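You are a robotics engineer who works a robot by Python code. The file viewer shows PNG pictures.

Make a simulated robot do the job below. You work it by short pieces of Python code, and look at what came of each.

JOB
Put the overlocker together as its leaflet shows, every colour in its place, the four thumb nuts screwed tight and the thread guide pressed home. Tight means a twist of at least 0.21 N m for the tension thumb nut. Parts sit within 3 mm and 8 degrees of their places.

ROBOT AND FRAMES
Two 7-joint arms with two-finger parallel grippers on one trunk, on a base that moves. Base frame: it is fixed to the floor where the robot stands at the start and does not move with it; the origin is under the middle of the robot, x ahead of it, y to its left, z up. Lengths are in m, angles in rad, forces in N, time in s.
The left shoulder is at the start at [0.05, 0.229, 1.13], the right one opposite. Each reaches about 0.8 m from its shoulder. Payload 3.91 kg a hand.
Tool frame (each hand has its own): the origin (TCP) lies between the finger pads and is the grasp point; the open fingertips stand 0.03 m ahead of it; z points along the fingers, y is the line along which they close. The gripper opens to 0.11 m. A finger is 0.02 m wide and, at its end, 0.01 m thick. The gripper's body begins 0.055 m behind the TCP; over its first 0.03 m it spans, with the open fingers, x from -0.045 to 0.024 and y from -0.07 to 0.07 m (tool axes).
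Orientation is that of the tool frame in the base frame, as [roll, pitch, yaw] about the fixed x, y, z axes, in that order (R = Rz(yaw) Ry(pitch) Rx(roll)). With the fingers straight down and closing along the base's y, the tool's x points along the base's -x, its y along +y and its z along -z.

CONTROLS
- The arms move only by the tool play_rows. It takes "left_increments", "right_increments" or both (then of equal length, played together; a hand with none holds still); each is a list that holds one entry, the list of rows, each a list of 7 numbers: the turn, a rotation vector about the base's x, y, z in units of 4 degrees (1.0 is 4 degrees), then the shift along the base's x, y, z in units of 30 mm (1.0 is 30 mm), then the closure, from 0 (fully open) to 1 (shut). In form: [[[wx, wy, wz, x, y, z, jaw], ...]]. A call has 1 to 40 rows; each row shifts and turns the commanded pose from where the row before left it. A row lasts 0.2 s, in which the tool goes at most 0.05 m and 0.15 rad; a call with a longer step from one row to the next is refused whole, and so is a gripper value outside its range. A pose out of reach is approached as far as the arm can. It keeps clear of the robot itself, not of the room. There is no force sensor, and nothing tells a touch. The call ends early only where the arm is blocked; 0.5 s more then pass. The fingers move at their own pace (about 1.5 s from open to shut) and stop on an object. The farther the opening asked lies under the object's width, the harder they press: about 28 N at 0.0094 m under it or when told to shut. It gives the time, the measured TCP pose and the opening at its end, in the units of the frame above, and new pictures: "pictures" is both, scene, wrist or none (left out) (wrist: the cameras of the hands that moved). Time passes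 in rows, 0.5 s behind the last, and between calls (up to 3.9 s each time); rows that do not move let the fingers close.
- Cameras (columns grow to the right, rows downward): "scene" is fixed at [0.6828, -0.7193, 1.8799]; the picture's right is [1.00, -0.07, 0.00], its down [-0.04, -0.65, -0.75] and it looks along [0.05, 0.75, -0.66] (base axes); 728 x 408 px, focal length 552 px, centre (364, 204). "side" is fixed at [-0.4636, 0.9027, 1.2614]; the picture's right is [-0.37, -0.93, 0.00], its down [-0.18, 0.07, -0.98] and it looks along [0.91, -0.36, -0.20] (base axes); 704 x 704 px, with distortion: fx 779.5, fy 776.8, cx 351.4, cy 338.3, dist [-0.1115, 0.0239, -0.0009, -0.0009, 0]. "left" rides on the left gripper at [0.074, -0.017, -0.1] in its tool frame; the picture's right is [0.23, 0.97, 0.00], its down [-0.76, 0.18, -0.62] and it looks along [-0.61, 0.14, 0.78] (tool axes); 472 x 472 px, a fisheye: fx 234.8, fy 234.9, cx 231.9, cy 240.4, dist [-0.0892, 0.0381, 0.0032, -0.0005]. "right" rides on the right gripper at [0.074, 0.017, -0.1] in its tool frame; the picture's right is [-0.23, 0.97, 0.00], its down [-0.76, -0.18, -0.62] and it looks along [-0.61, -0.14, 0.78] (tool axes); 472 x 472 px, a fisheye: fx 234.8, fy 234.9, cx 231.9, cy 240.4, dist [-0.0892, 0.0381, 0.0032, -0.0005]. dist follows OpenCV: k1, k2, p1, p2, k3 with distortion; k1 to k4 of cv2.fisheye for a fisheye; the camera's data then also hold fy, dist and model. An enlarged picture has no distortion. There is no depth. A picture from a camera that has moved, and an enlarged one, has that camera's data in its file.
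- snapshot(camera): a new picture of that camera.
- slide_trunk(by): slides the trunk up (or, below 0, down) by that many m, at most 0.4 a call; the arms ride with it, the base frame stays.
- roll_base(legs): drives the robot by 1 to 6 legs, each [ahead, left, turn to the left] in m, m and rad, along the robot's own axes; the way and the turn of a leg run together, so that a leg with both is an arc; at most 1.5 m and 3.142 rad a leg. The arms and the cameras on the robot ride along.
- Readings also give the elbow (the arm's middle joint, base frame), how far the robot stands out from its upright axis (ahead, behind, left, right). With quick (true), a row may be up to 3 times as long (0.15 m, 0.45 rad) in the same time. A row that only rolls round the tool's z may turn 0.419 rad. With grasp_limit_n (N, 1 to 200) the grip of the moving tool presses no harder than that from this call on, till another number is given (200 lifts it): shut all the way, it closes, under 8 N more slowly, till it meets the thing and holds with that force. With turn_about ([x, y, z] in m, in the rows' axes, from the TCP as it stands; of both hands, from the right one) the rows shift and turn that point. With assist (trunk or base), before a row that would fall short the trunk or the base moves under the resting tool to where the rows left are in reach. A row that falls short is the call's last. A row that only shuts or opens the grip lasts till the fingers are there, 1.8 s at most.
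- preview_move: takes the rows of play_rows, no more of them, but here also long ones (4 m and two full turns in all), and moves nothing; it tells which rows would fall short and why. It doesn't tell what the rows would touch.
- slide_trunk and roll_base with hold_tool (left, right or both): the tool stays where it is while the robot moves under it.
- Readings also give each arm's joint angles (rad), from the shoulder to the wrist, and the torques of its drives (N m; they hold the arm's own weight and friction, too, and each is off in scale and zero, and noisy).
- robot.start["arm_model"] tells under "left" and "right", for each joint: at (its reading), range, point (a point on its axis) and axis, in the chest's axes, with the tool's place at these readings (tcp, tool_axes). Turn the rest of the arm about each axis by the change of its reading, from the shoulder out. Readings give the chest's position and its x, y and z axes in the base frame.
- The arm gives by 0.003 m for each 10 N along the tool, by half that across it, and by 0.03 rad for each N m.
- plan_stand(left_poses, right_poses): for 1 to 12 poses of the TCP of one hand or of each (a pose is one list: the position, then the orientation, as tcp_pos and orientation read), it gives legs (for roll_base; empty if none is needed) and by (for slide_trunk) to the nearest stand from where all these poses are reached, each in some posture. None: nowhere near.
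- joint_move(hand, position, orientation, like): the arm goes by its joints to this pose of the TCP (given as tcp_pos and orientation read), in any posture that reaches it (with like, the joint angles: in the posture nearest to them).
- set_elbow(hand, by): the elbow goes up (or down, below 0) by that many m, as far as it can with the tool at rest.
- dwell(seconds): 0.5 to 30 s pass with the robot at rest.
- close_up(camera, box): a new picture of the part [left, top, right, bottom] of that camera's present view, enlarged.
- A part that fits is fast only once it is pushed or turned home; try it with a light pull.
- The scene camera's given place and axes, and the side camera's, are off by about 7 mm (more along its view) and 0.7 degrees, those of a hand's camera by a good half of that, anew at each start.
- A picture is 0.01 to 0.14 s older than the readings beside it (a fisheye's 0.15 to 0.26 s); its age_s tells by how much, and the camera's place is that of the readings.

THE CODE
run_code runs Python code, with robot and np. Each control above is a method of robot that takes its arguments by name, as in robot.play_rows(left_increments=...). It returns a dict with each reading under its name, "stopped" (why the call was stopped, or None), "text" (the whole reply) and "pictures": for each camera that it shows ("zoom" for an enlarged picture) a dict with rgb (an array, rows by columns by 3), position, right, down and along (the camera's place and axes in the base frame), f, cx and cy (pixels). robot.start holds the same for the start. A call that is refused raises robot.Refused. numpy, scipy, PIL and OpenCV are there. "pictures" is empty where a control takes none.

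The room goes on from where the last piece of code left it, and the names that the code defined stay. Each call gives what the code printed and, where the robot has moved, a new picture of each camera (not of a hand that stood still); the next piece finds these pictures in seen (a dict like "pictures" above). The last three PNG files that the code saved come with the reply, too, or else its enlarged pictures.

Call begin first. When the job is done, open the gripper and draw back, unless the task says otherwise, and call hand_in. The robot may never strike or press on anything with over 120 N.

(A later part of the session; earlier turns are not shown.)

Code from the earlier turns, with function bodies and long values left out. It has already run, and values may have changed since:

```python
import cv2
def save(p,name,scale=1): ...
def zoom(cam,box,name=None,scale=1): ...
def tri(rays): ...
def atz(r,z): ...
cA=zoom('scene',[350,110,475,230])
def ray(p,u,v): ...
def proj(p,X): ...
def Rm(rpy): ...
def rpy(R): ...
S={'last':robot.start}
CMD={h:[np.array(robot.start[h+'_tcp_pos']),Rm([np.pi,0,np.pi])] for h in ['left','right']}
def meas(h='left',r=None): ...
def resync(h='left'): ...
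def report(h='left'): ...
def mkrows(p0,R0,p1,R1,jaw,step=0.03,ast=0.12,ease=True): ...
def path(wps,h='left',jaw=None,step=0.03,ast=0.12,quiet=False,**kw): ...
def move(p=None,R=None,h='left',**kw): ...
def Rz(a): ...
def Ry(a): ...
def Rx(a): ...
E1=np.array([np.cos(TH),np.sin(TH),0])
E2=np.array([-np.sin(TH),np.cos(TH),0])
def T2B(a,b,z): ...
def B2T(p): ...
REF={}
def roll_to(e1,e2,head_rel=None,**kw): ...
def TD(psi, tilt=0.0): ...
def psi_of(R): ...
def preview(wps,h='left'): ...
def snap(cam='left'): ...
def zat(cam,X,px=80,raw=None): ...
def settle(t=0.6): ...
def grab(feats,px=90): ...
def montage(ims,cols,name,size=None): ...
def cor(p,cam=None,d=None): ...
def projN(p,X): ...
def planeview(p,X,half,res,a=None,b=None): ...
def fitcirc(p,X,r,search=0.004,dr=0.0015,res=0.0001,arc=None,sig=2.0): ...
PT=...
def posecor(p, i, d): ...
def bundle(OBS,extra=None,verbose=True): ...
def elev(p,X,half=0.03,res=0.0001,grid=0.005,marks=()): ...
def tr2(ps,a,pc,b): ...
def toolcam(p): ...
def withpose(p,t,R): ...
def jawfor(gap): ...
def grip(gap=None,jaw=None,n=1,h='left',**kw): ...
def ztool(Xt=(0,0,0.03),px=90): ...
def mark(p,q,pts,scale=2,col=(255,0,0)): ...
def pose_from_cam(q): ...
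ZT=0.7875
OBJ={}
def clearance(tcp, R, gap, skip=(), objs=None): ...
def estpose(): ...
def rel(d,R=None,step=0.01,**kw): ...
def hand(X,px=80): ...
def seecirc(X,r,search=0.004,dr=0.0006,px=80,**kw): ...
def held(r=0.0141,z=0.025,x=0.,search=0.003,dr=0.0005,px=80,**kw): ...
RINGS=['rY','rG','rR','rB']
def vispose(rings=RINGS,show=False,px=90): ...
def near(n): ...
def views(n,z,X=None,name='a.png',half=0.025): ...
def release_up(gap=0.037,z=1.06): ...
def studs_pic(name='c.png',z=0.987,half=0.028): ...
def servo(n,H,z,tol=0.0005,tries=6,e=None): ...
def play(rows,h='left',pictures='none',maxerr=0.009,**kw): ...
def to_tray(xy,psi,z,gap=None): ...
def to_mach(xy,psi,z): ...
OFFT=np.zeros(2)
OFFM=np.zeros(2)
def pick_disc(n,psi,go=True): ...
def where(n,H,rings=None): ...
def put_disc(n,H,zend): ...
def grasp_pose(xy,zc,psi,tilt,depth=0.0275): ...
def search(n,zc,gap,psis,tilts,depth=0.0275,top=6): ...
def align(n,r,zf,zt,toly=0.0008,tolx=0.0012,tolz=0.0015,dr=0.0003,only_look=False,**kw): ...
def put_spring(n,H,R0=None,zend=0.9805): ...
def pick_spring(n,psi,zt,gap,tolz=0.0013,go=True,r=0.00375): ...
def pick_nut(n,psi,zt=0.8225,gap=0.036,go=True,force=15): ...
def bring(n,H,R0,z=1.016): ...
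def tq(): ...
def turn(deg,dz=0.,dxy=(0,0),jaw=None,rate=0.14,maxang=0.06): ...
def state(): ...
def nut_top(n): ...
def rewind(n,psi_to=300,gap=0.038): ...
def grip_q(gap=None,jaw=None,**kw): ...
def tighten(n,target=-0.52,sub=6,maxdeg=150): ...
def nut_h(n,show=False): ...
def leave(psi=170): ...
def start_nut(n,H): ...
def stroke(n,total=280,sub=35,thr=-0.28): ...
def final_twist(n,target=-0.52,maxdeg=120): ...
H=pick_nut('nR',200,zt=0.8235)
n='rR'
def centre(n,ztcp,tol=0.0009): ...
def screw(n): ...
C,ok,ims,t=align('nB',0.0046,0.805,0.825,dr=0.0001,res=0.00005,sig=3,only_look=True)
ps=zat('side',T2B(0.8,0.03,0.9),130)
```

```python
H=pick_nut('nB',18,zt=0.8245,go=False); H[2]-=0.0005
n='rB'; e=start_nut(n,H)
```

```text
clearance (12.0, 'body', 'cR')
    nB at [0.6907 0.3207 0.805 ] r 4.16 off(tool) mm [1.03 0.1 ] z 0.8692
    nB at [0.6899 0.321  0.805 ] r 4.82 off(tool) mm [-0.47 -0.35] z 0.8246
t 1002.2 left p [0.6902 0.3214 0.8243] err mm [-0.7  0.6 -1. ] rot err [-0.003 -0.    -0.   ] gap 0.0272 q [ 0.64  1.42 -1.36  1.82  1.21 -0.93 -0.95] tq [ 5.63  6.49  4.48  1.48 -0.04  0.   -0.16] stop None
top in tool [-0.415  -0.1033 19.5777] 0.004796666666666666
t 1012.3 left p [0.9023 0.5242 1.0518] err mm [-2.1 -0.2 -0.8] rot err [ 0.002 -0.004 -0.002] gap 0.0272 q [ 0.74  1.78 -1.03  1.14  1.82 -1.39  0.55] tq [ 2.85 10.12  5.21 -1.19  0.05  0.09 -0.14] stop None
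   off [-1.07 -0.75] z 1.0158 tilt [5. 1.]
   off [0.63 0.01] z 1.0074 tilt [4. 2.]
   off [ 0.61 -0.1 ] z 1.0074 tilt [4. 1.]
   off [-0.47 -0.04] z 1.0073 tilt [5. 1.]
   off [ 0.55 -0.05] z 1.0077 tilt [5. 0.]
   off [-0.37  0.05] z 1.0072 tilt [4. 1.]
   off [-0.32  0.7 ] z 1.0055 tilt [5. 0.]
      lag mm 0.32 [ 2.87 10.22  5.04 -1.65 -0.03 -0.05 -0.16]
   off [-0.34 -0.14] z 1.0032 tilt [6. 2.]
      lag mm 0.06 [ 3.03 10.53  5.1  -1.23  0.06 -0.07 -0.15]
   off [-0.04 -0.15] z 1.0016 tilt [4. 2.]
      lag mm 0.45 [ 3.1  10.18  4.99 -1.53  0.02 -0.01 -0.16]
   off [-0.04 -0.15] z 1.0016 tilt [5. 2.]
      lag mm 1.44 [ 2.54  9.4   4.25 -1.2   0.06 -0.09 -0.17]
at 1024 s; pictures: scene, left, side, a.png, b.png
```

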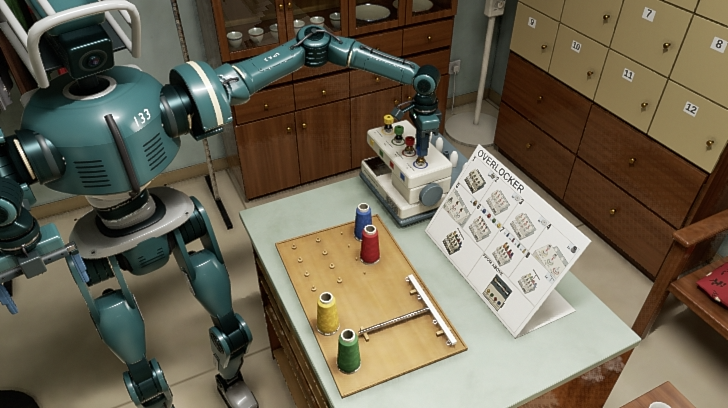

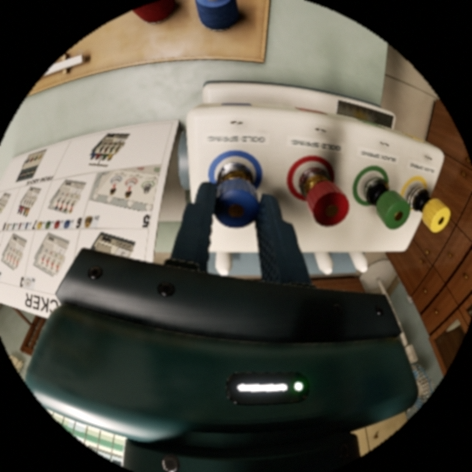

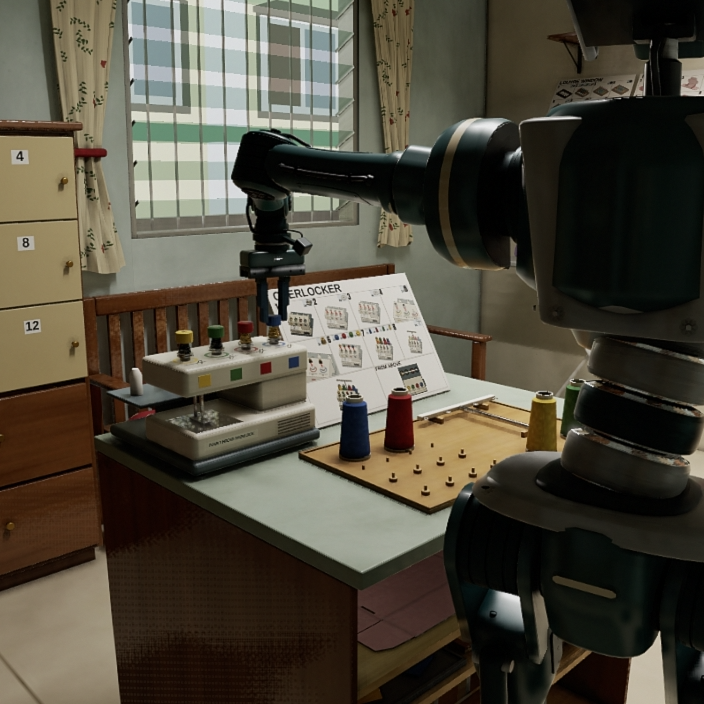

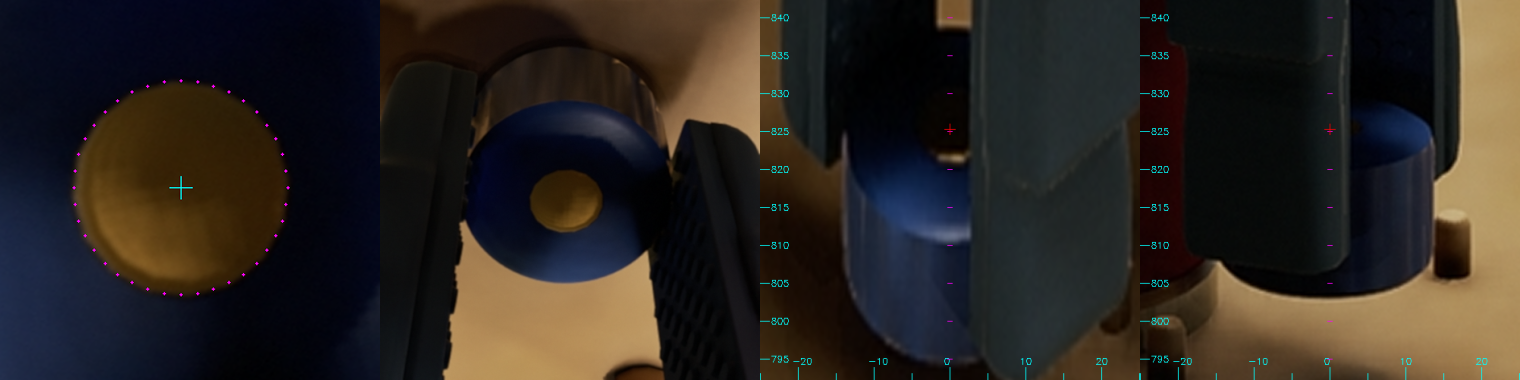

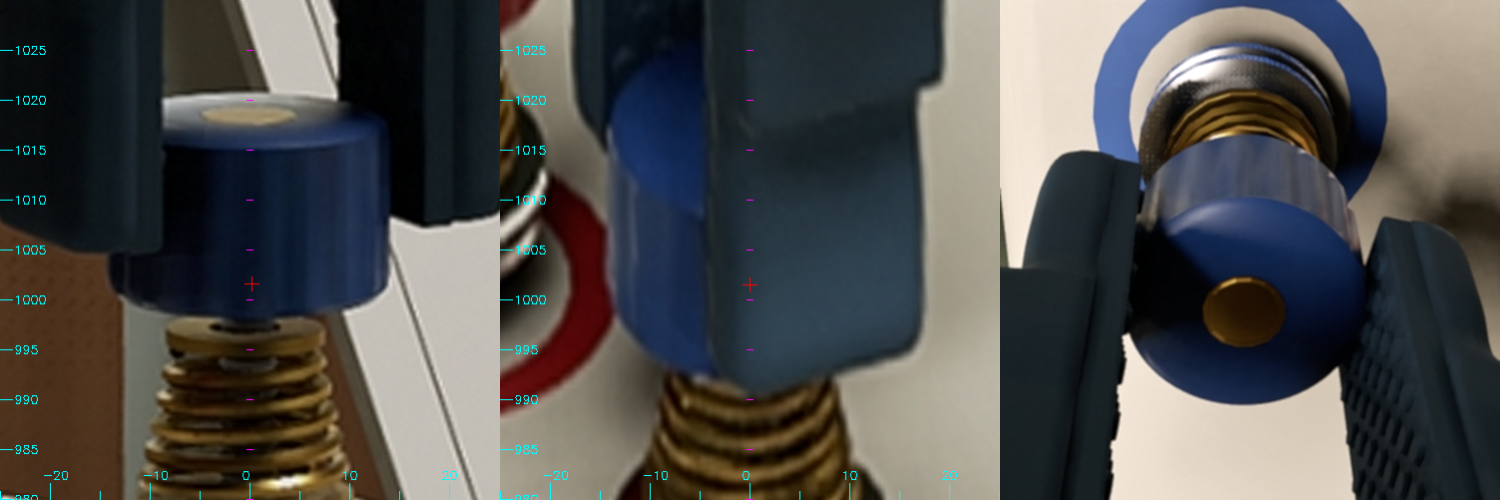

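```python
screw(n)
```

```text
stroke 150 tq7 [-0.21, -0.21, -0.22, -0.23, -0.22]
   edges 1020.31 expected 1020.48
   stroke 280 tq7 [-0.2, -0.21, -0.22, -0.21, -0.18, -0.21, -0.2, -0.1]
   edges 1019.5 expected 1019.71
   stroke 280 tq7 [-0.21, -0.21, -0.21, -0.21, -0.22, -0.2, -0.21, -0.19]
   edges 1018.75 expected 1018.93
   stroke 280 tq7 [-0.2, -0.21, -0.17, -0.14, -0.19, -0.21, -0.21, -0.22]
   edges 1018.0 expected 1018.15
   stroke 280 tq7 [-0.21, -0.2, -0.22, -0.2, -0.21, -0.22, -0.21, -0.18, -0.1, -0.2, -0.22, -0.22, -0.22, -0.23]
   edges 1017.25 expected 1017.37
   stroke 140 tq7 [-0.22, -0.23, -0.25, -0.22, -0.26, -0.26, -0.3]
   edges 1016.93
   final twist tq7 [-0.18, -0.3, -0.31, -0.33, -0.33, -0.34, -0.39, -0.38, -0.38, -0.39, -0.37, -0.36, -0.42, -0.42, -0.42, -0.46, -0.48]
   edges 1016.72
   final twist tq7 [-0.51, -0.51, -0.5, -0.45, -0.39, -0.35, -0.21, -0.51, -0.54, -0.51, -0.54]
   edges 1016.69
   final twist tq7 [-0.51, -0.31, -0.41, -0.37, -0.23, -0.45, -0.56, -0.61]
   edges 1016.68 free -0.16
at 1170 s; pictures: scene, left, side, a.png
```

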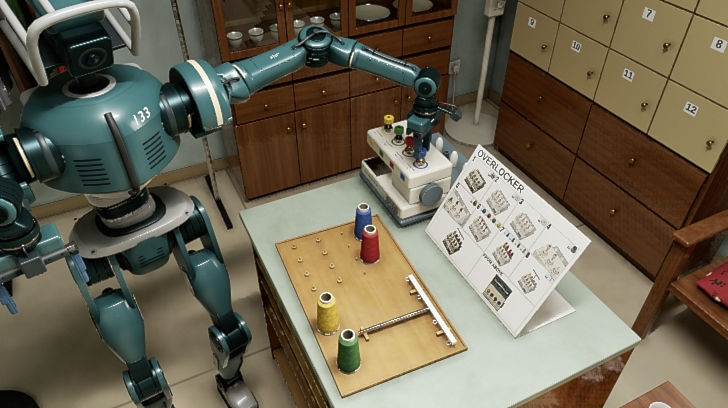

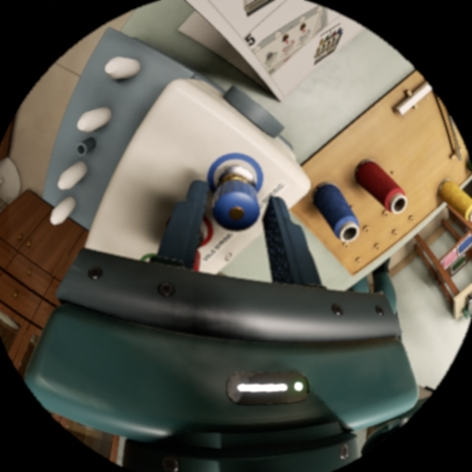

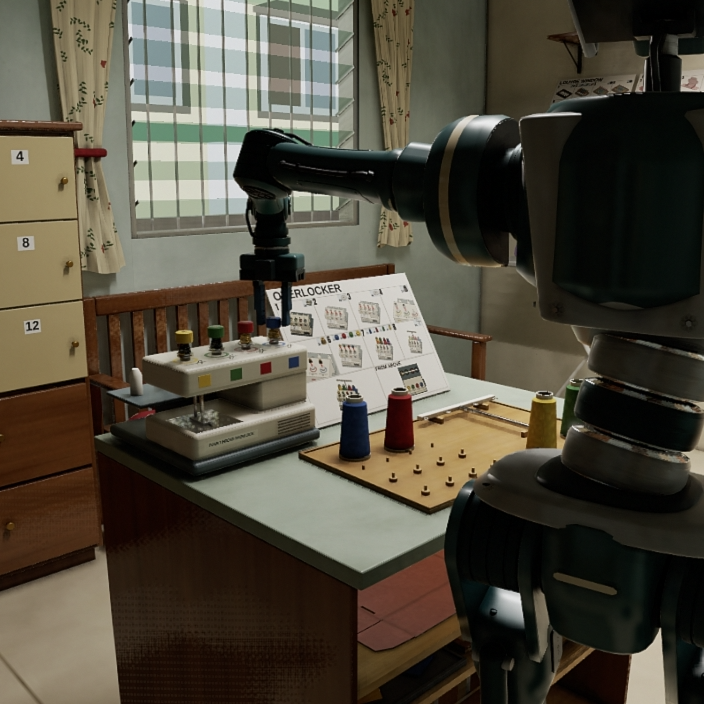

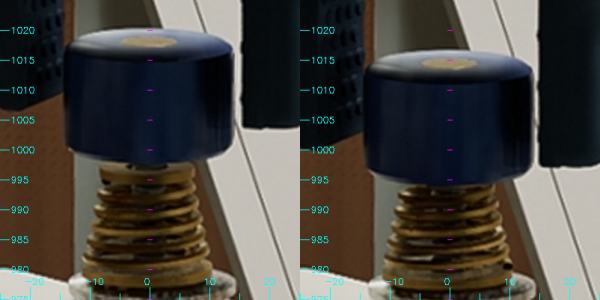

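```python
resync('left'); p=CMD['left'][0]; move(np.r_[p[:2],1.085],TD(300),step=0.012,quiet=True)
move(T2B(1.06,0.2,1.085),TD(320),quiet=True); settle()
def big(X,px):
    p=zat('left',X,px); t,R,vis=vispose(); return withpose(p,t,R)
qA=big(T2B(1.17,0.24,0.92),200)
turn(-230,rate=0.3); move(T2B(1.07,0.25,1.085),TD(30),quiet=True); settle()
qB=big(T2B(1.17,0.24,0.92),200)
def topT(q,Xt,half,res=0.0004):
    X=T2B(*Xt); im,N=planeview(q,X,half,res,E1,-E2); im=im.copy()
    for a in np.arange(np.ceil((Xt[0]-half)/0.02)*0.02,Xt[0]+half,0.02):
        x=int(round(N+(a-Xt[0])/res)); cv2.line(im,(x,2*N-8),(x,2*N),(0,255,255),1); cv2.putText(im,f'{a*1000:.0f}',(x-14,2*N-12),0,0.35,(0,255,255),1)
    for b in np.arange(np.ceil((Xt[1]-half)/0.02)*0.02,Xt[1]+half,0.02):
        y=int(round(N-(b-Xt[1])/res)); cv2.line(im,(0,y),(8,y),(0,255,255),1); cv2.putText(im,f'{b*1000:.0f}',(10,y+4),0,0.35,(0,255,255),1)
    return im
montage([topT(qA,(1.17,0.24,0.935),0.15),topT(qB,(1.17,0.24,0.935),0.15)],2,'a.png')
```

```text
at 1179 s; pictures: scene, left, side, a.png
```

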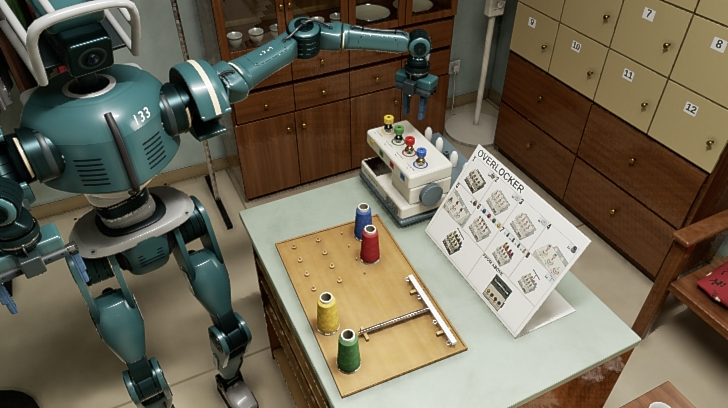

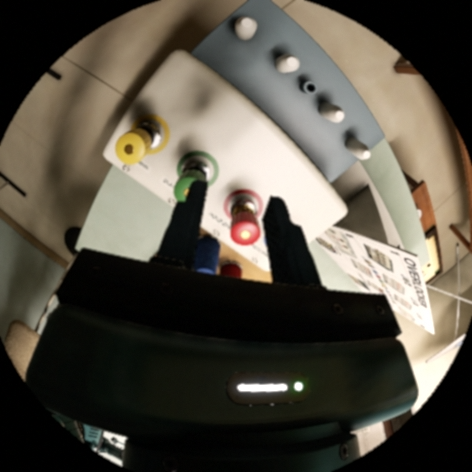

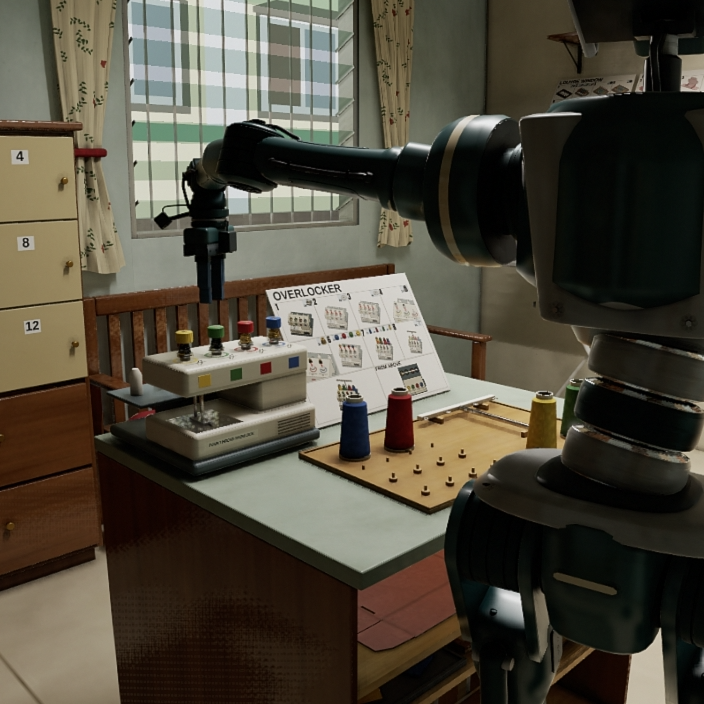

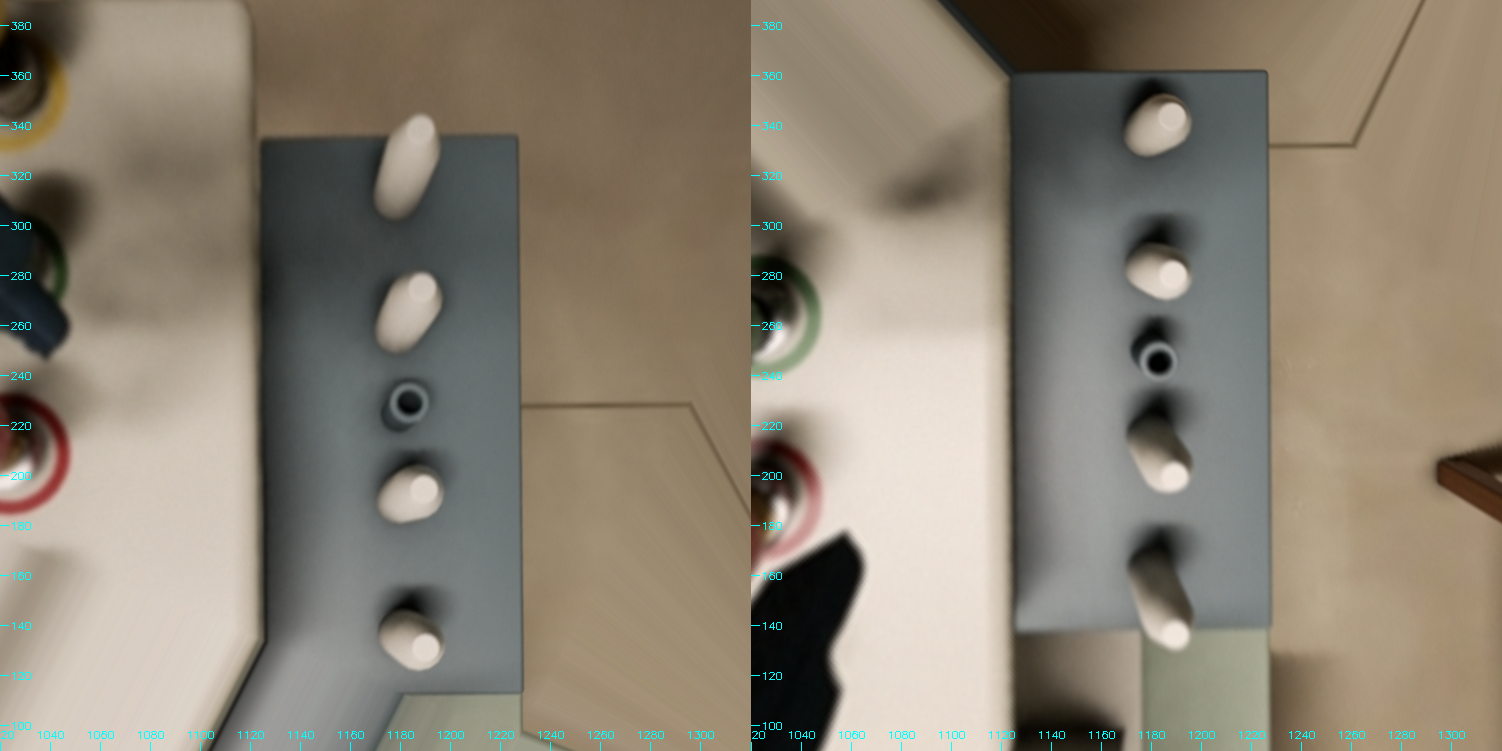

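```python
def TP(x,y,off=0): return T2B(1.17+(x-off-375)*0.0004,0.24-(y-375)*0.0004,0.935)
vis=[]
for nm,a,b,r in [('pY',(421,130),(1171,116),0.0053),('pG',(421,288),(1173,273),0.0053),('pR',(423,490),(1175,476),0.0053),('pB',(425,650),(1175,636),0.0053),('sock',(409,402),(1158,361),0.0045)]:
    Ca,ra,_,ia=fitcirc(qA,TP(*a),r,0.0015,0.0006,sig=4); Cb,rb,_,ib=fitcirc(qB,TP(*b,751),r,0.0015,0.0006,sig=4); vis+=[ia,ib]
    X,e=tri([ray(qA,*projN(qA,Ca)),ray(qB,*projN(qB,Cb))]); PT[nm]=X
    print(nm,B2T(X),np.round(e,4),'r',round(ra*(qA['position'][2]-X[2])/(qA['position'][2]-0.935)*1000,2))
for nm,a,b in [('shelf c1',(518,134),(1268,70)),('shelf c2',(523,693),(1272,627))]:
    X,e=tri([ray(qA,*projN(qA,TP(*a))),ray(qB,*projN(qB,TP(*b,751)))]); print(nm,B2T(X),np.round(e,4))
print('socket from scene',B2T(tri([ray(cor(cA),861/1.8,258/1.8),(qB['position'],(PT['sock']-qB['position'])/np.linalg.norm(PT['sock']-qB['position']))])[0]))
m=montage(vis,10,'b.png',150)
montage([elev(REF['s_pin'],PT['pY']-[0,0,0.025],0.035,0.00014),elev(cA,PT['sock']-[0,0,0.0],0.035,0.00014)],2,'a.png')
```

```text
pY [1.1907 0.3453 0.9248] [0.0001 0.0001] r 6.07
pG [1.1913 0.2796 0.9249] [0. 0.] r 5.98
pR [1.1919 0.1956 0.9253] [0.0001 0.0001] r 5.78
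pB [1.1923 0.1299 0.9256] [0.0002 0.0002] r 5.66
sock [1.1912 0.2373 0.9011] [0.0003 0.0003] r 5.24
shelf c1 [1.2515 0.3765 0.8751] [0.0002 0.0002]
shelf c2 [1.2545 0.0988 0.8732] [0. 0.]
socket from scene [1.191  0.2371 0.8986]
at 1179 s; pictures: b.png, a.png
```

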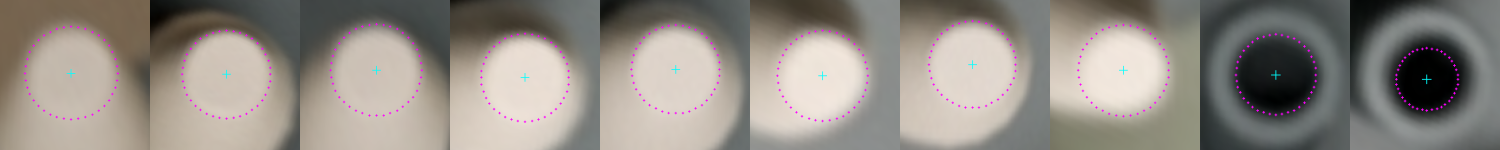

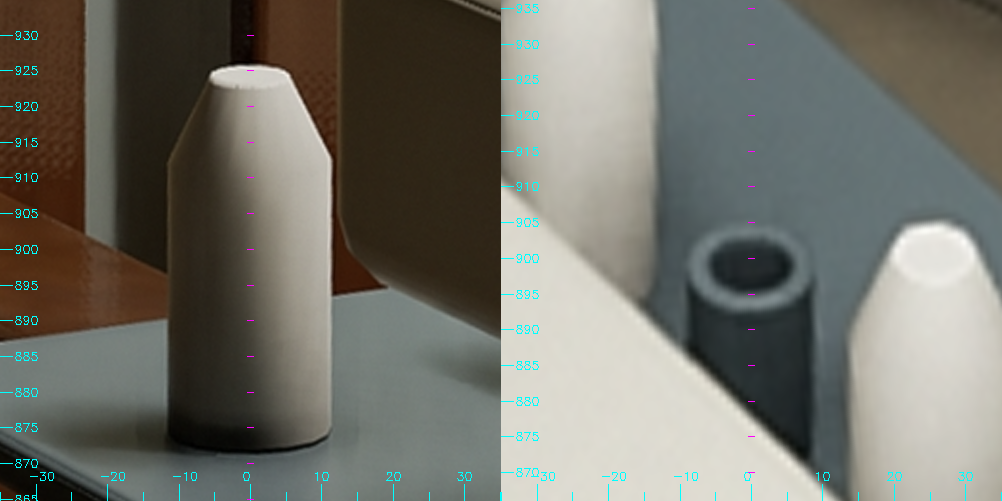

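```python
ZS=0.874
def cone_pose(xy,zbot,A,tilt=42):
    R=TD(A,-tilt); return np.r_[xy,zbot+0.0875]-R@[0,0,0.015],R
def hand_pts(gap,step=0.004):
    B={'tip+':(-.01,.01,gap/2,gap/2+.0105,.004,.03),'tip-':(-.01,.01,-gap/2-.0105,-gap/2,.004,.03),'f+':(-.011,.011,gap/2,gap/2+.017,-.055,.004),'f-':(-.011,.011,-gap/2-.017,-gap/2,-.055,.004),
       'body':(-.045,.024,-.07,.07,-.11,-.055),'cam':(.055,.105,-.04,.005,-.135,-.085),'wrist':(-.045,.045,-.045,.045,-.235,-.11)}
    return {bn:np.stack(np.meshgrid(*[np.linspace(b[2*i],b[2*i+1],max(2,int((b[2*i+1]-b[2*i])/step)+1)) for i in range(3)],indexing='ij'),-1).reshape(-1,3) for bn,b in B.items()}
PLACED={}
def seg_d(P,a,b):
    s=np.clip((P-a)@(b-a)/((b-a)@(b-a)),0,1); return np.linalg.norm(P-a-s[:,None]*(b-a),axis=1)
def cyl_d(P,c,r0,r1,z0,z1):
    rr=r0+(r1-r0)*np.clip((P[:,2]-z0)/(z1-z0),0,1); dh=np.hypot(P[:,0]-c[0],P[:,1]-c[1])-rr; dv=P[:,2]-z1
    return np.where((dh>0)&(dv>0),np.hypot(dh,dv),np.maximum(dh,dv))
def mach_clear(tcp,R,gap,skip=()):
    out={}
    for bn,g in hand_pts(gap).items():
        W=tcp+g@R.T; T=np.stack([W@E1,W@E2,W[:,2]],1); ds={}
        q=np.abs(T-[1.052,0.237,0.87])-[0.066,0.135,0.094]; ds['head']=np.linalg.norm(np.maximum(q,0),axis=1)+np.minimum(q.max(1),0)
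        for r_ in RINGS: ds[r_]=cyl_d(W,PT[r_],0.014,0.014,0.96,1.015)
        for k_ in PLACED:
            if k_ not in skip: ds[k_]=cyl_d(W,PT[k_],0.028,0.0205,ZS,0.984)
        T2=T.copy(); T2[:,1]=np.where(T[:,1]>0.058,T[:,1],np.where(T[:,1]<-0.365,T[:,1]+0.423,0.058))
        ds['leaf']=np.minimum(seg_d(T2,np.array([1.02,0.058,0.783]),np.array([1.163,0.058,1.046])),seg_d(T2,np.array([1.2,0.058,0.783]),np.array([1.163,0.058,1.046])))
        for k_,d in ds.items():
            if k_ not in out or d.min()*1000<out[k_][0]: out[k_]=(round(float(d.min())*1000,1),bn)
    return sorted([(v[0],k_,v[1]) for k_,v in out.items()])[:3]
for k_ in ['pY','pG','pR','pB']: PLACED[k_]=1
for k_,As in [('pY',(0,10)),('pG',(0,10)),('pR',(-10,0)),('pB',(0,-15,-25,-35))]:
    for A in As: print(k_,A,mach_clear(*cone_pose(PT[k_][:2],ZS,A),0.052,[k_]))
PLACED.clear()
for n_,As in [('cB',(0,-20,-40)),('cR',(-10,-35,-60)),('cY',(-40,-70,-90)),('cG',(-40,-70,-90))]:
    print(n_,[(A,clearance(*cone_pose(PT[n_][:2],ZT,A),0.062,[n_])) for A in As])
p1,R1=cone_pose(PT['cB'][:2],ZT,-20); p2,R2=cone_pose(PT['pB'][:2],ZS,-25)
preview([(T2B(0.85,0.15,1.05),R1),(p1,None),(p1+[0,0,0.26],None),(p2+[0,0,0.17],R2),(p2,None)])
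```

```text
pY 0 [(1.7, 'pG', 'f+'), (19.4, 'head', 'body'), (24.7, 'rY', 'wrist')]
pY 10 [(0.1, 'pG', 'f+'), (19.4, 'head', 'body'), (24.7, 'rY', 'wrist')]
pG 0 [(1.6, 'pY', 'f-'), (19.4, 'head', 'body'), (19.9, 'pR', 'f+')]
pG 10 [(3.0, 'pY', 'f-'), (17.9, 'pR', 'f+'), (18.0, 'rY', 'body')]
pR -10 [(3.3, 'pB', 'f+'), (17.6, 'pG', 'f-'), (17.6, 'rB', 'body')]
pR 0 [(1.7, 'pB', 'f+'), (19.4, 'head', 'body'), (19.9, 'pG', 'f-')]
pB 0 [(1.6, 'pR', 'f-'), (1.9, 'leaf', 'body'), (19.4, 'head', 'body')]
pB -15 [(-1.5, 'pR', 'f-'), (13.7, 'leaf', 'body'), (19.4, 'head', 'body')]
pB -25 [(-4.7, 'pR', 'f-'), (17.3, 'rB', 'body'), (19.4, 'head', 'body')]
pB -35 [(-6.0, 'pR', 'f-'), (10.3, 'rB', 'body'), (19.4, 'head', 'body')]
cB [(0, (20.0, 'f+', 'cR')), (-20, (23.9, 'f+', 'cR')), (-40, (25.2, 'tip+', 'cR'))]
cR [(-10, (23.8, 'f-', 'cB')), (-35, (18.0, 'f-', 'cB')), (-60, (-0.1, 'body', 'cB'))]
cY [(-40, (54.1, 'tip+', 'cG')), (-70, (71.7, 'tip+', 'cG')), (-90, (82.4, 'tip-', 'cG'))]
cG [(-40, (-0.1, 'body', 'cY')), (-70, (8.1, 'body', 'cY')), (-90, (12.8, 'body', 'cY'))]
left hand would fall short: row 7, 12 (row 7: joint 4 at its end (1 is at the shoulder); short by 0.054 m and 0.0 rad; another posture of the arm reaches the last pose; with assist the robot looks for a place from which the rows are in reach)
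at 1179 s; pictures: scene, side
```

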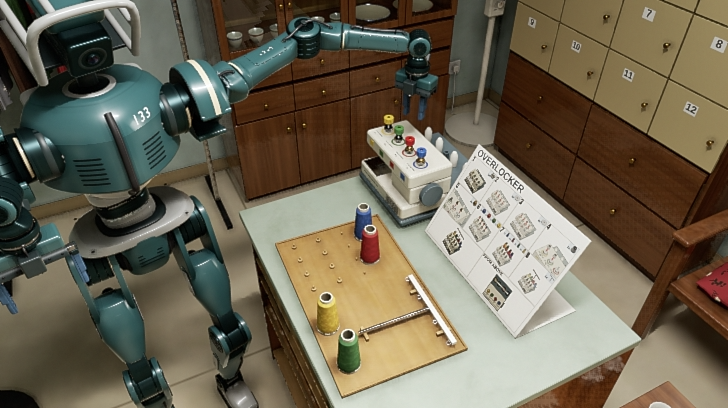

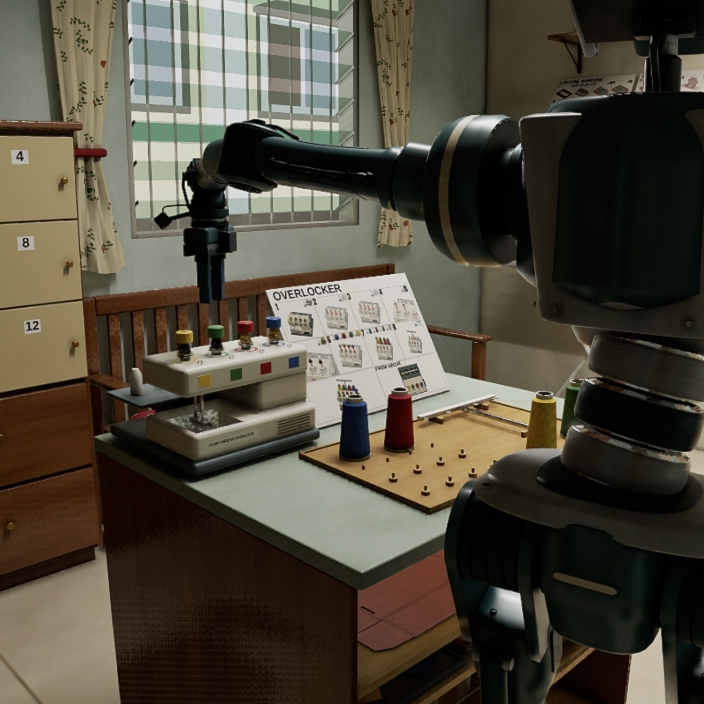

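```python
p1,R1=cone_pose(PT['cB'][:2],ZT,-20); p2,R2=cone_pose(PT['pB'][:2],ZS,-20)
preview([(T2B(0.96,0.16,1.10),R1),(p1+[0,0,0.07],None),(p1,None),(p1+[0,0,0.03],None),(T2B(0.88,0.13,1.02),None),(T2B(0.93,0.15,1.145),None),(p2+[0,0,0.173],R2),(p2,None)])
path([(T2B(0.96,0.16,1.10),R1,0.03),(T2B(0.88,0.13,1.02),None,0.03),(p1+[0,0,0.06],None,0.025)],jaw=jawfor(0.064)); settle()
C,rr,im,p,t,R=seecirc(np.r_[PT['cB'][:2],0.897],0.0123,search=0.004,dr=0.0005,px=100); print(B2T(C),rr,C-PT['cB'])
montage([im,p['rgb']],2,'a.png',400); print(S['last']['left_joint angles'])
```

```text
every row is in reach
t 1184.0 left p [0.7286 0.4289 0.9458] err mm [ 1.3 -0.6 -0.3] rot err [-0.     0.     0.001] gap 0.0637 q [ 1.16  1.9  -2.    2.32  0.2  -1.11 -1.07] tq [ 0.34  1.76  3.79  1.48 -0.47 -0.32 -0.15] stop None
[0.8452 0.1156 0.897 ] 0.012315000000000001 [ 0.0001 -0.0009  0.0002]
[1.161, 1.901, -1.997, 2.316, 0.201, -1.11, -1.07]
at 1185 s; pictures: scene, left, side, a.png
```

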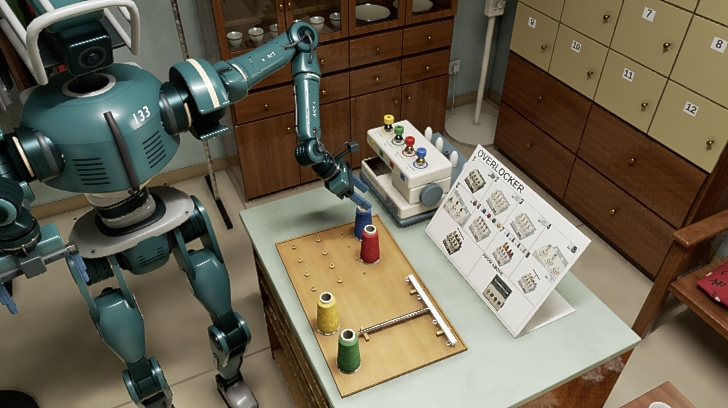

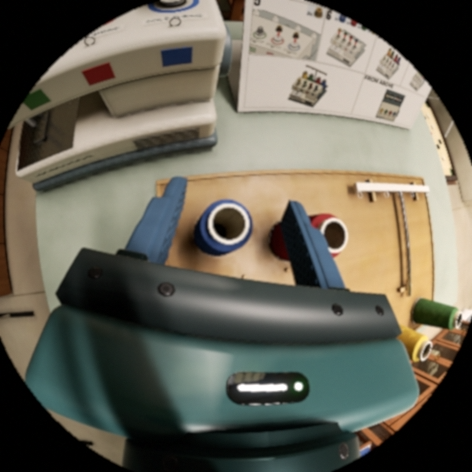

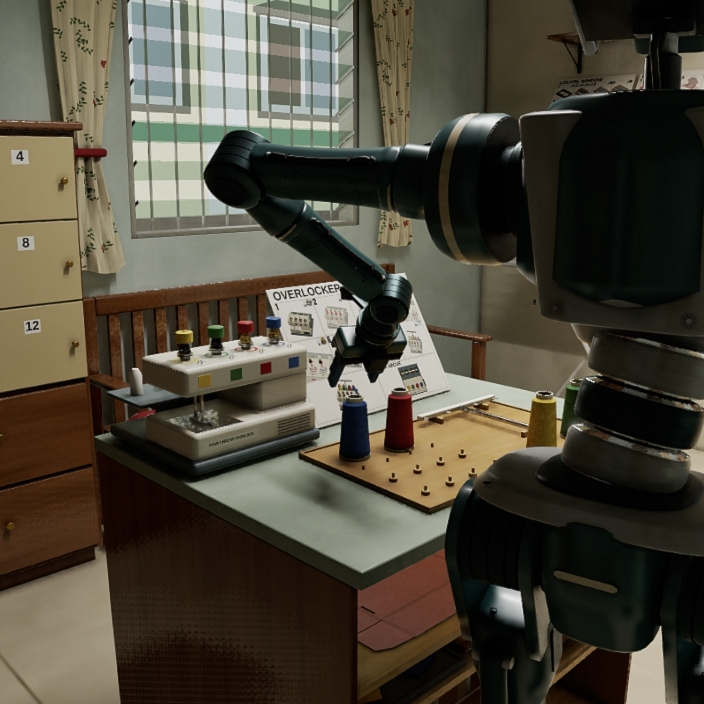

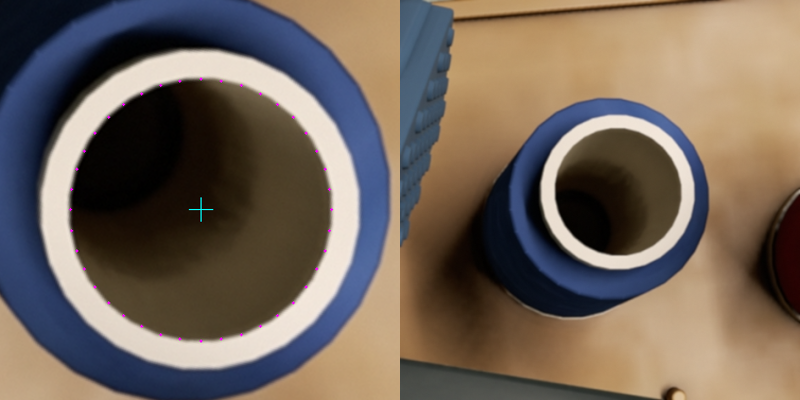

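```python
def grab_cone(n_,A,C):
    pg,Rg=cone_pose(C[:2],ZT,A); t,R=estpose()
    d=pg-t; path([(CMD['left'][0]+[d[0],d[1],-0.005],None,0.01),(CMD['left'][0]+d,None,0.012)],quiet=True)
    for i in range(4):
        settle(0.5); C2,rr,im,p,t,R=seecirc(C,0.0123,search=0.004,dr=0.0003,px=110)
        assert np.linalg.norm(C2-C)<0.003,(C2,C)
        d=cone_pose(C2[:2],ZT,A)[0]-t; print('   off',np.round(d*1000,1))
        if np.abs(R.T@d)[1]<0.0009 and np.linalg.norm(d)<0.002: break
        rel(d*0.7,quiet=True)
    grip(jaw=1.0,n=2,grasp_limit_n=22); assert 0.038<S['last']['left_finger_gap']<0.047
    z0=t[2]; rel([0,0,0.025],step=0.007,quiet=True); settle(0.5); del OBJ[n_]
    t,R=estpose(); C3,rr,im,p,t,R=seecirc(C2+[0,0,t[2]-z0],0.0123,search=0.004,dr=0.0003,px=110)
    Ht=R.T@(C3-t); Hb=R.T@(C3-[0,0,0.1095]-t); print('top in tool',Ht*1000,'r',rr)
    X=C3-[0,0,0.055]; ps=zat('side',X,117); pc=zat('scene',X,121); m=[C3,C3-[0,0,0.1095]]
    montage([im,elev(ps,X,0.07,0.0003,0.01,m),elev(pc,X,0.07,0.0003,0.01,m)],3,'a.png',467)
    return Ht,Hb
Ht,Hb=grab_cone('cB',-20,C)
```

```text
off [ 0.5 -0.2  0.1]
t 1188.0 left p [0.7262 0.4287 0.8864] err mm [-0.1  0.3 -0.6] rot err [-0.     0.     0.001] gap 0.0447 q [ 1.1   1.74 -2.1   2.2   0.07 -1.1  -0.86] tq [ 1.5   2.88  3.16  1.91 -0.43 -0.56 -0.18] stop None
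top in tool [15.12   -0.4435 -1.1221] r 0.012351666666666667
at 1190 s; pictures: scene, left, side, a.png
```

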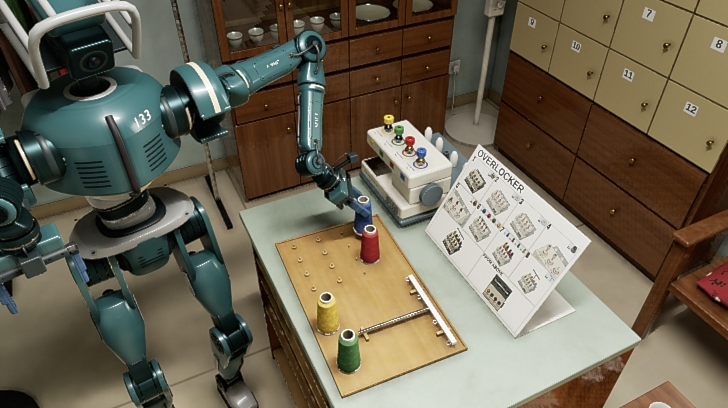

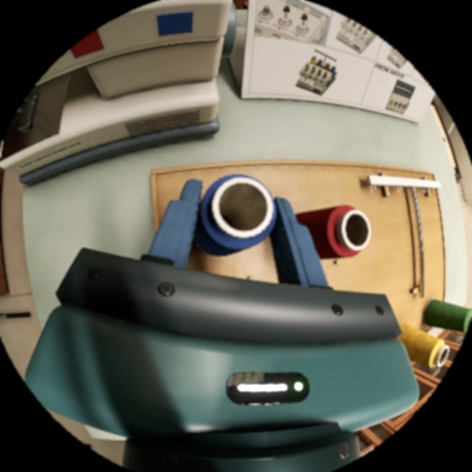

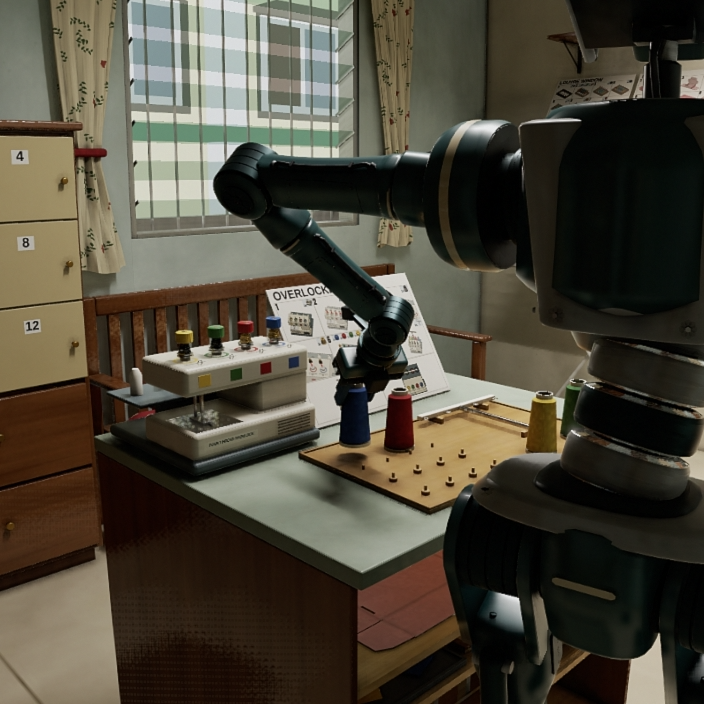

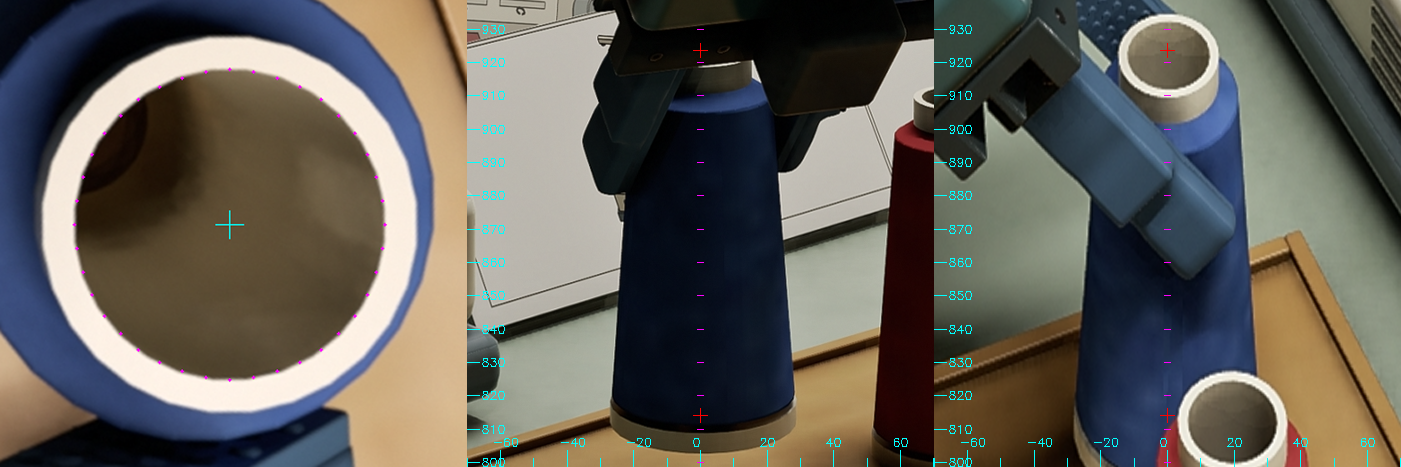

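```python
def cone_tcp(pin,zbot,A,Hb): 
    R=TD(A,-42); return np.r_[PT[pin][:2],zbot]-R@Hb,R
def cone_where(pin,Hb):
    settle(0.5); t,R=estpose(); X=t+R@Hb; e=X-np.r_[PT[pin][:2],0]; print('   bottom off pin',np.round(e[:2]*1000,1),'z',round(e[2],4),'tq',tq()); return e,t,R
def cone_views(pin,t,R,Ht,Hb,name='a.png'):
    X=np.r_[PT[pin][:2],0.96]; ps=zat('side',X,117); pc=zat('scene',X,121); m=[t+R@Ht,t+R@Hb]
    montage([elev(ps,X,0.09,0.0004,0.01,m),elev(pc,X,0.09,0.0004,0.01,m)],2,name)
A=-22
print([mach_clear(*cone_tcp('pB',z,A,Hb),0.052)[0] for z in np.arange(0.874,1.05,0.025)])
ph,Rh=cone_tcp('pB',1.045,A,Hb)
path([(T2B(0.88,0.13,1.02),None,0.02),(T2B(0.93,0.15,1.145),None,0.025),(ph,Rh,0.025),(cone_tcp('pB',0.933,A,Hb)[0],None,0.015)])
e,t,R=cone_where('pB',Hb)
C3,rr,im,p,t,R=seecirc(t+R@Ht,0.0123,search=0.004,dr=0.0003,px=110); print('top in tool',R.T@(C3-t)*1000)
cone_views('pB',t,R,Ht,Hb)
```

```text
[(18.8, 'rB', 'wrist'), (31.0, 'leaf', 'body'), (33.2, 'leaf', 'f+'), (34.5, 'leaf', 'f+'), (40.6, 'leaf', 'tip+'), (46.6, 'leaf', 'tip+'), (62.7, 'leaf', 'tip+'), (83.2, 'leaf', 'tip+')]
t 1197.4 left p [1.0415 0.5749 1.0311] err mm [-0.8  0.9 -0.4] rot err [ 0.005 -0.004 -0.002] gap 0.0445 q [ 0.96  1.68 -1.43  0.92  1.68 -0.53 -2.81] tq [ 3.71  7.87  4.74 -2.67 -0.18  0.94 -0.16] stop None
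   bottom off pin [0.6 0.8] z 0.9321 tq [ 3.52  8.62  4.94 -2.42 -0.18  0.82 -0.15]
top in tool [15.1335 -0.4618 -1.1096]
at 1198 s; pictures: scene, left, side, a.png
```

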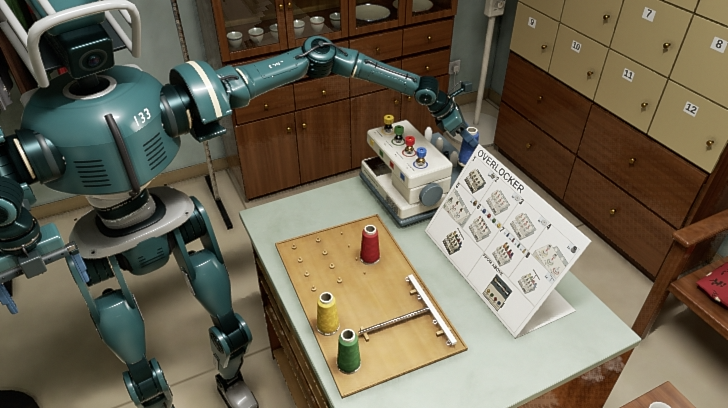

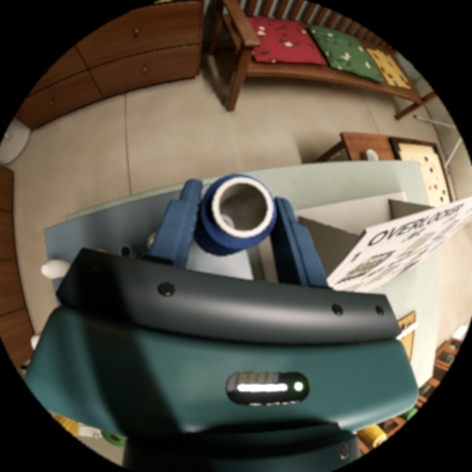

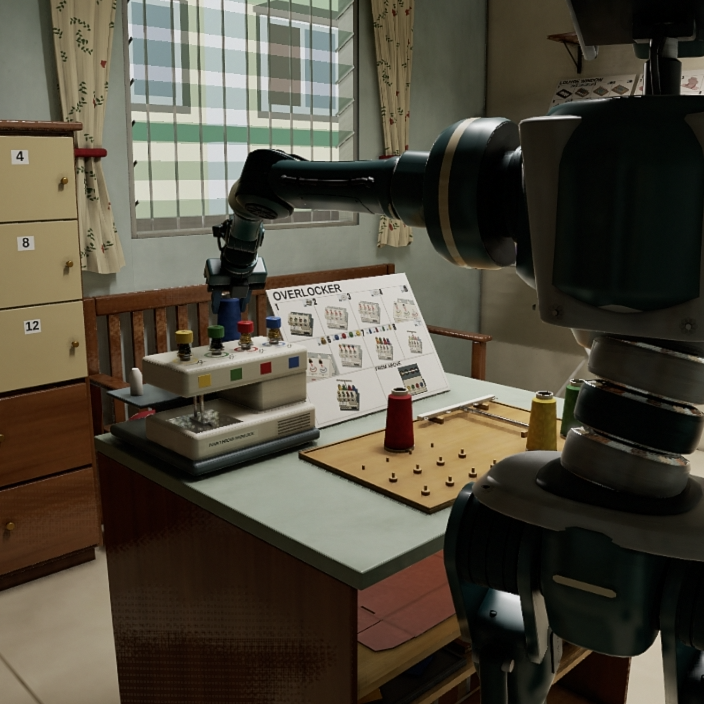

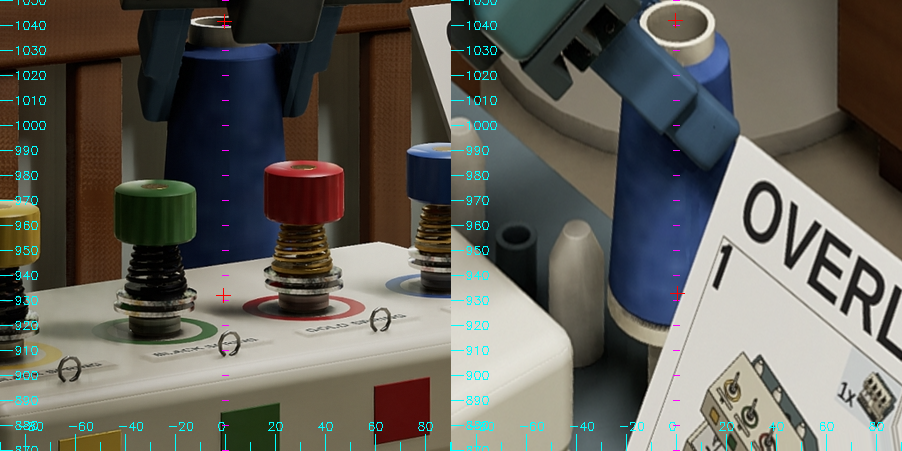

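```python
def cone_down(pin,Ht,Hb,e):
    for z in (0.918,0.905,0.89,0.88,0.8745):
        rel([-e[0]*.5,-e[1]*.5,z-e[2]],step=0.004,quiet=True); e,t,R=cone_where(pin,Hb)
        if e[2]-z>0.003 or np.hypot(*e[:2])>0.003: cone_views(pin,t,R,Ht,Hb); raise RuntimeError('check')
    C3,rr,im,p,t,R=seecirc(t+R@Ht,0.0123,search=0.004,dr=0.0003,px=110); print('top in tool',R.T@(C3-t)*1000,'top off pin',(C3-PT[pin])[:2]*1000)
    assert np.linalg.norm(R.T@(C3-t)-Ht)<0.003
    grip(0.051,n=2); PLACED[pin]=1
    rel([0,0,0.05],step=0.008,quiet=True); settle(0.5)
    C3,rr,im,p,t,R=seecirc(np.r_[PT[pin][:2],0.9835],0.0123,search=0.004,dr=0.0003,px=110); print('placed top off pin mm',(C3-PT[pin])[:2]*1000,rr)
    cone_views(pin,t,R,R.T@(C3-t),R.T@(np.r_[PT[pin][:2],ZS]-t))
    rel([0,0,0.06],step=0.02)
cone_down('pB',Ht,Hb,e)
```

```text
bottom off pin [ 0.8 -0.3] z 0.9177 tq [ 3.62  9.22  4.77 -2.64 -0.15  0.82 -0.17]
   bottom off pin [-0.6 -0.3] z 0.9055 tq [ 3.51  9.03  4.51 -2.83 -0.15  0.83 -0.17]
   bottom off pin [-0.1 -0.3] z 0.8904 tq [ 3.86  9.35  4.27 -3.06 -0.13  0.82 -0.16]
   bottom off pin [0.2 0.6] z 0.8797 tq [ 3.73  9.18  4.02 -3.31 -0.11  0.84 -0.17]
   bottom off pin [1.4 0.3] z 0.8756 tq [ 3.21  8.65  3.   -2.48 -0.11  0.35 -0.15]
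top in tool [15.2429 -0.4243 -1.0097] top off pin [ 0.6974 -0.06  ]
t 1206.9 left p [1.0425 0.574  0.9717] err mm [ 0.6  0.3 -2. ] rot err [0.006 0.001 0.   ] gap 0.0507 q [ 0.88  1.58 -1.54  0.81  1.88 -0.39 -2.89] tq [ 3.13  8.85  3.64 -3.05 -0.1   0.72 -0.15] stop None
placed top off pin mm [ 0.1    -0.3667] 0.012451666666666666
t 1210.6 left p [1.0417 0.5722 1.0825] err mm [-0.2 -1.5 -1.2] rot err [0.006 0.001 0.   ] gap 0.0507 q [ 0.98  1.73 -1.27  0.95  1.59 -0.69 -2.82] tq [ 2.91  8.23  5.41 -1.32 -0.25  0.65 -0.13] stop None
at 1211 s; pictures: scene, left, side, a.png
```

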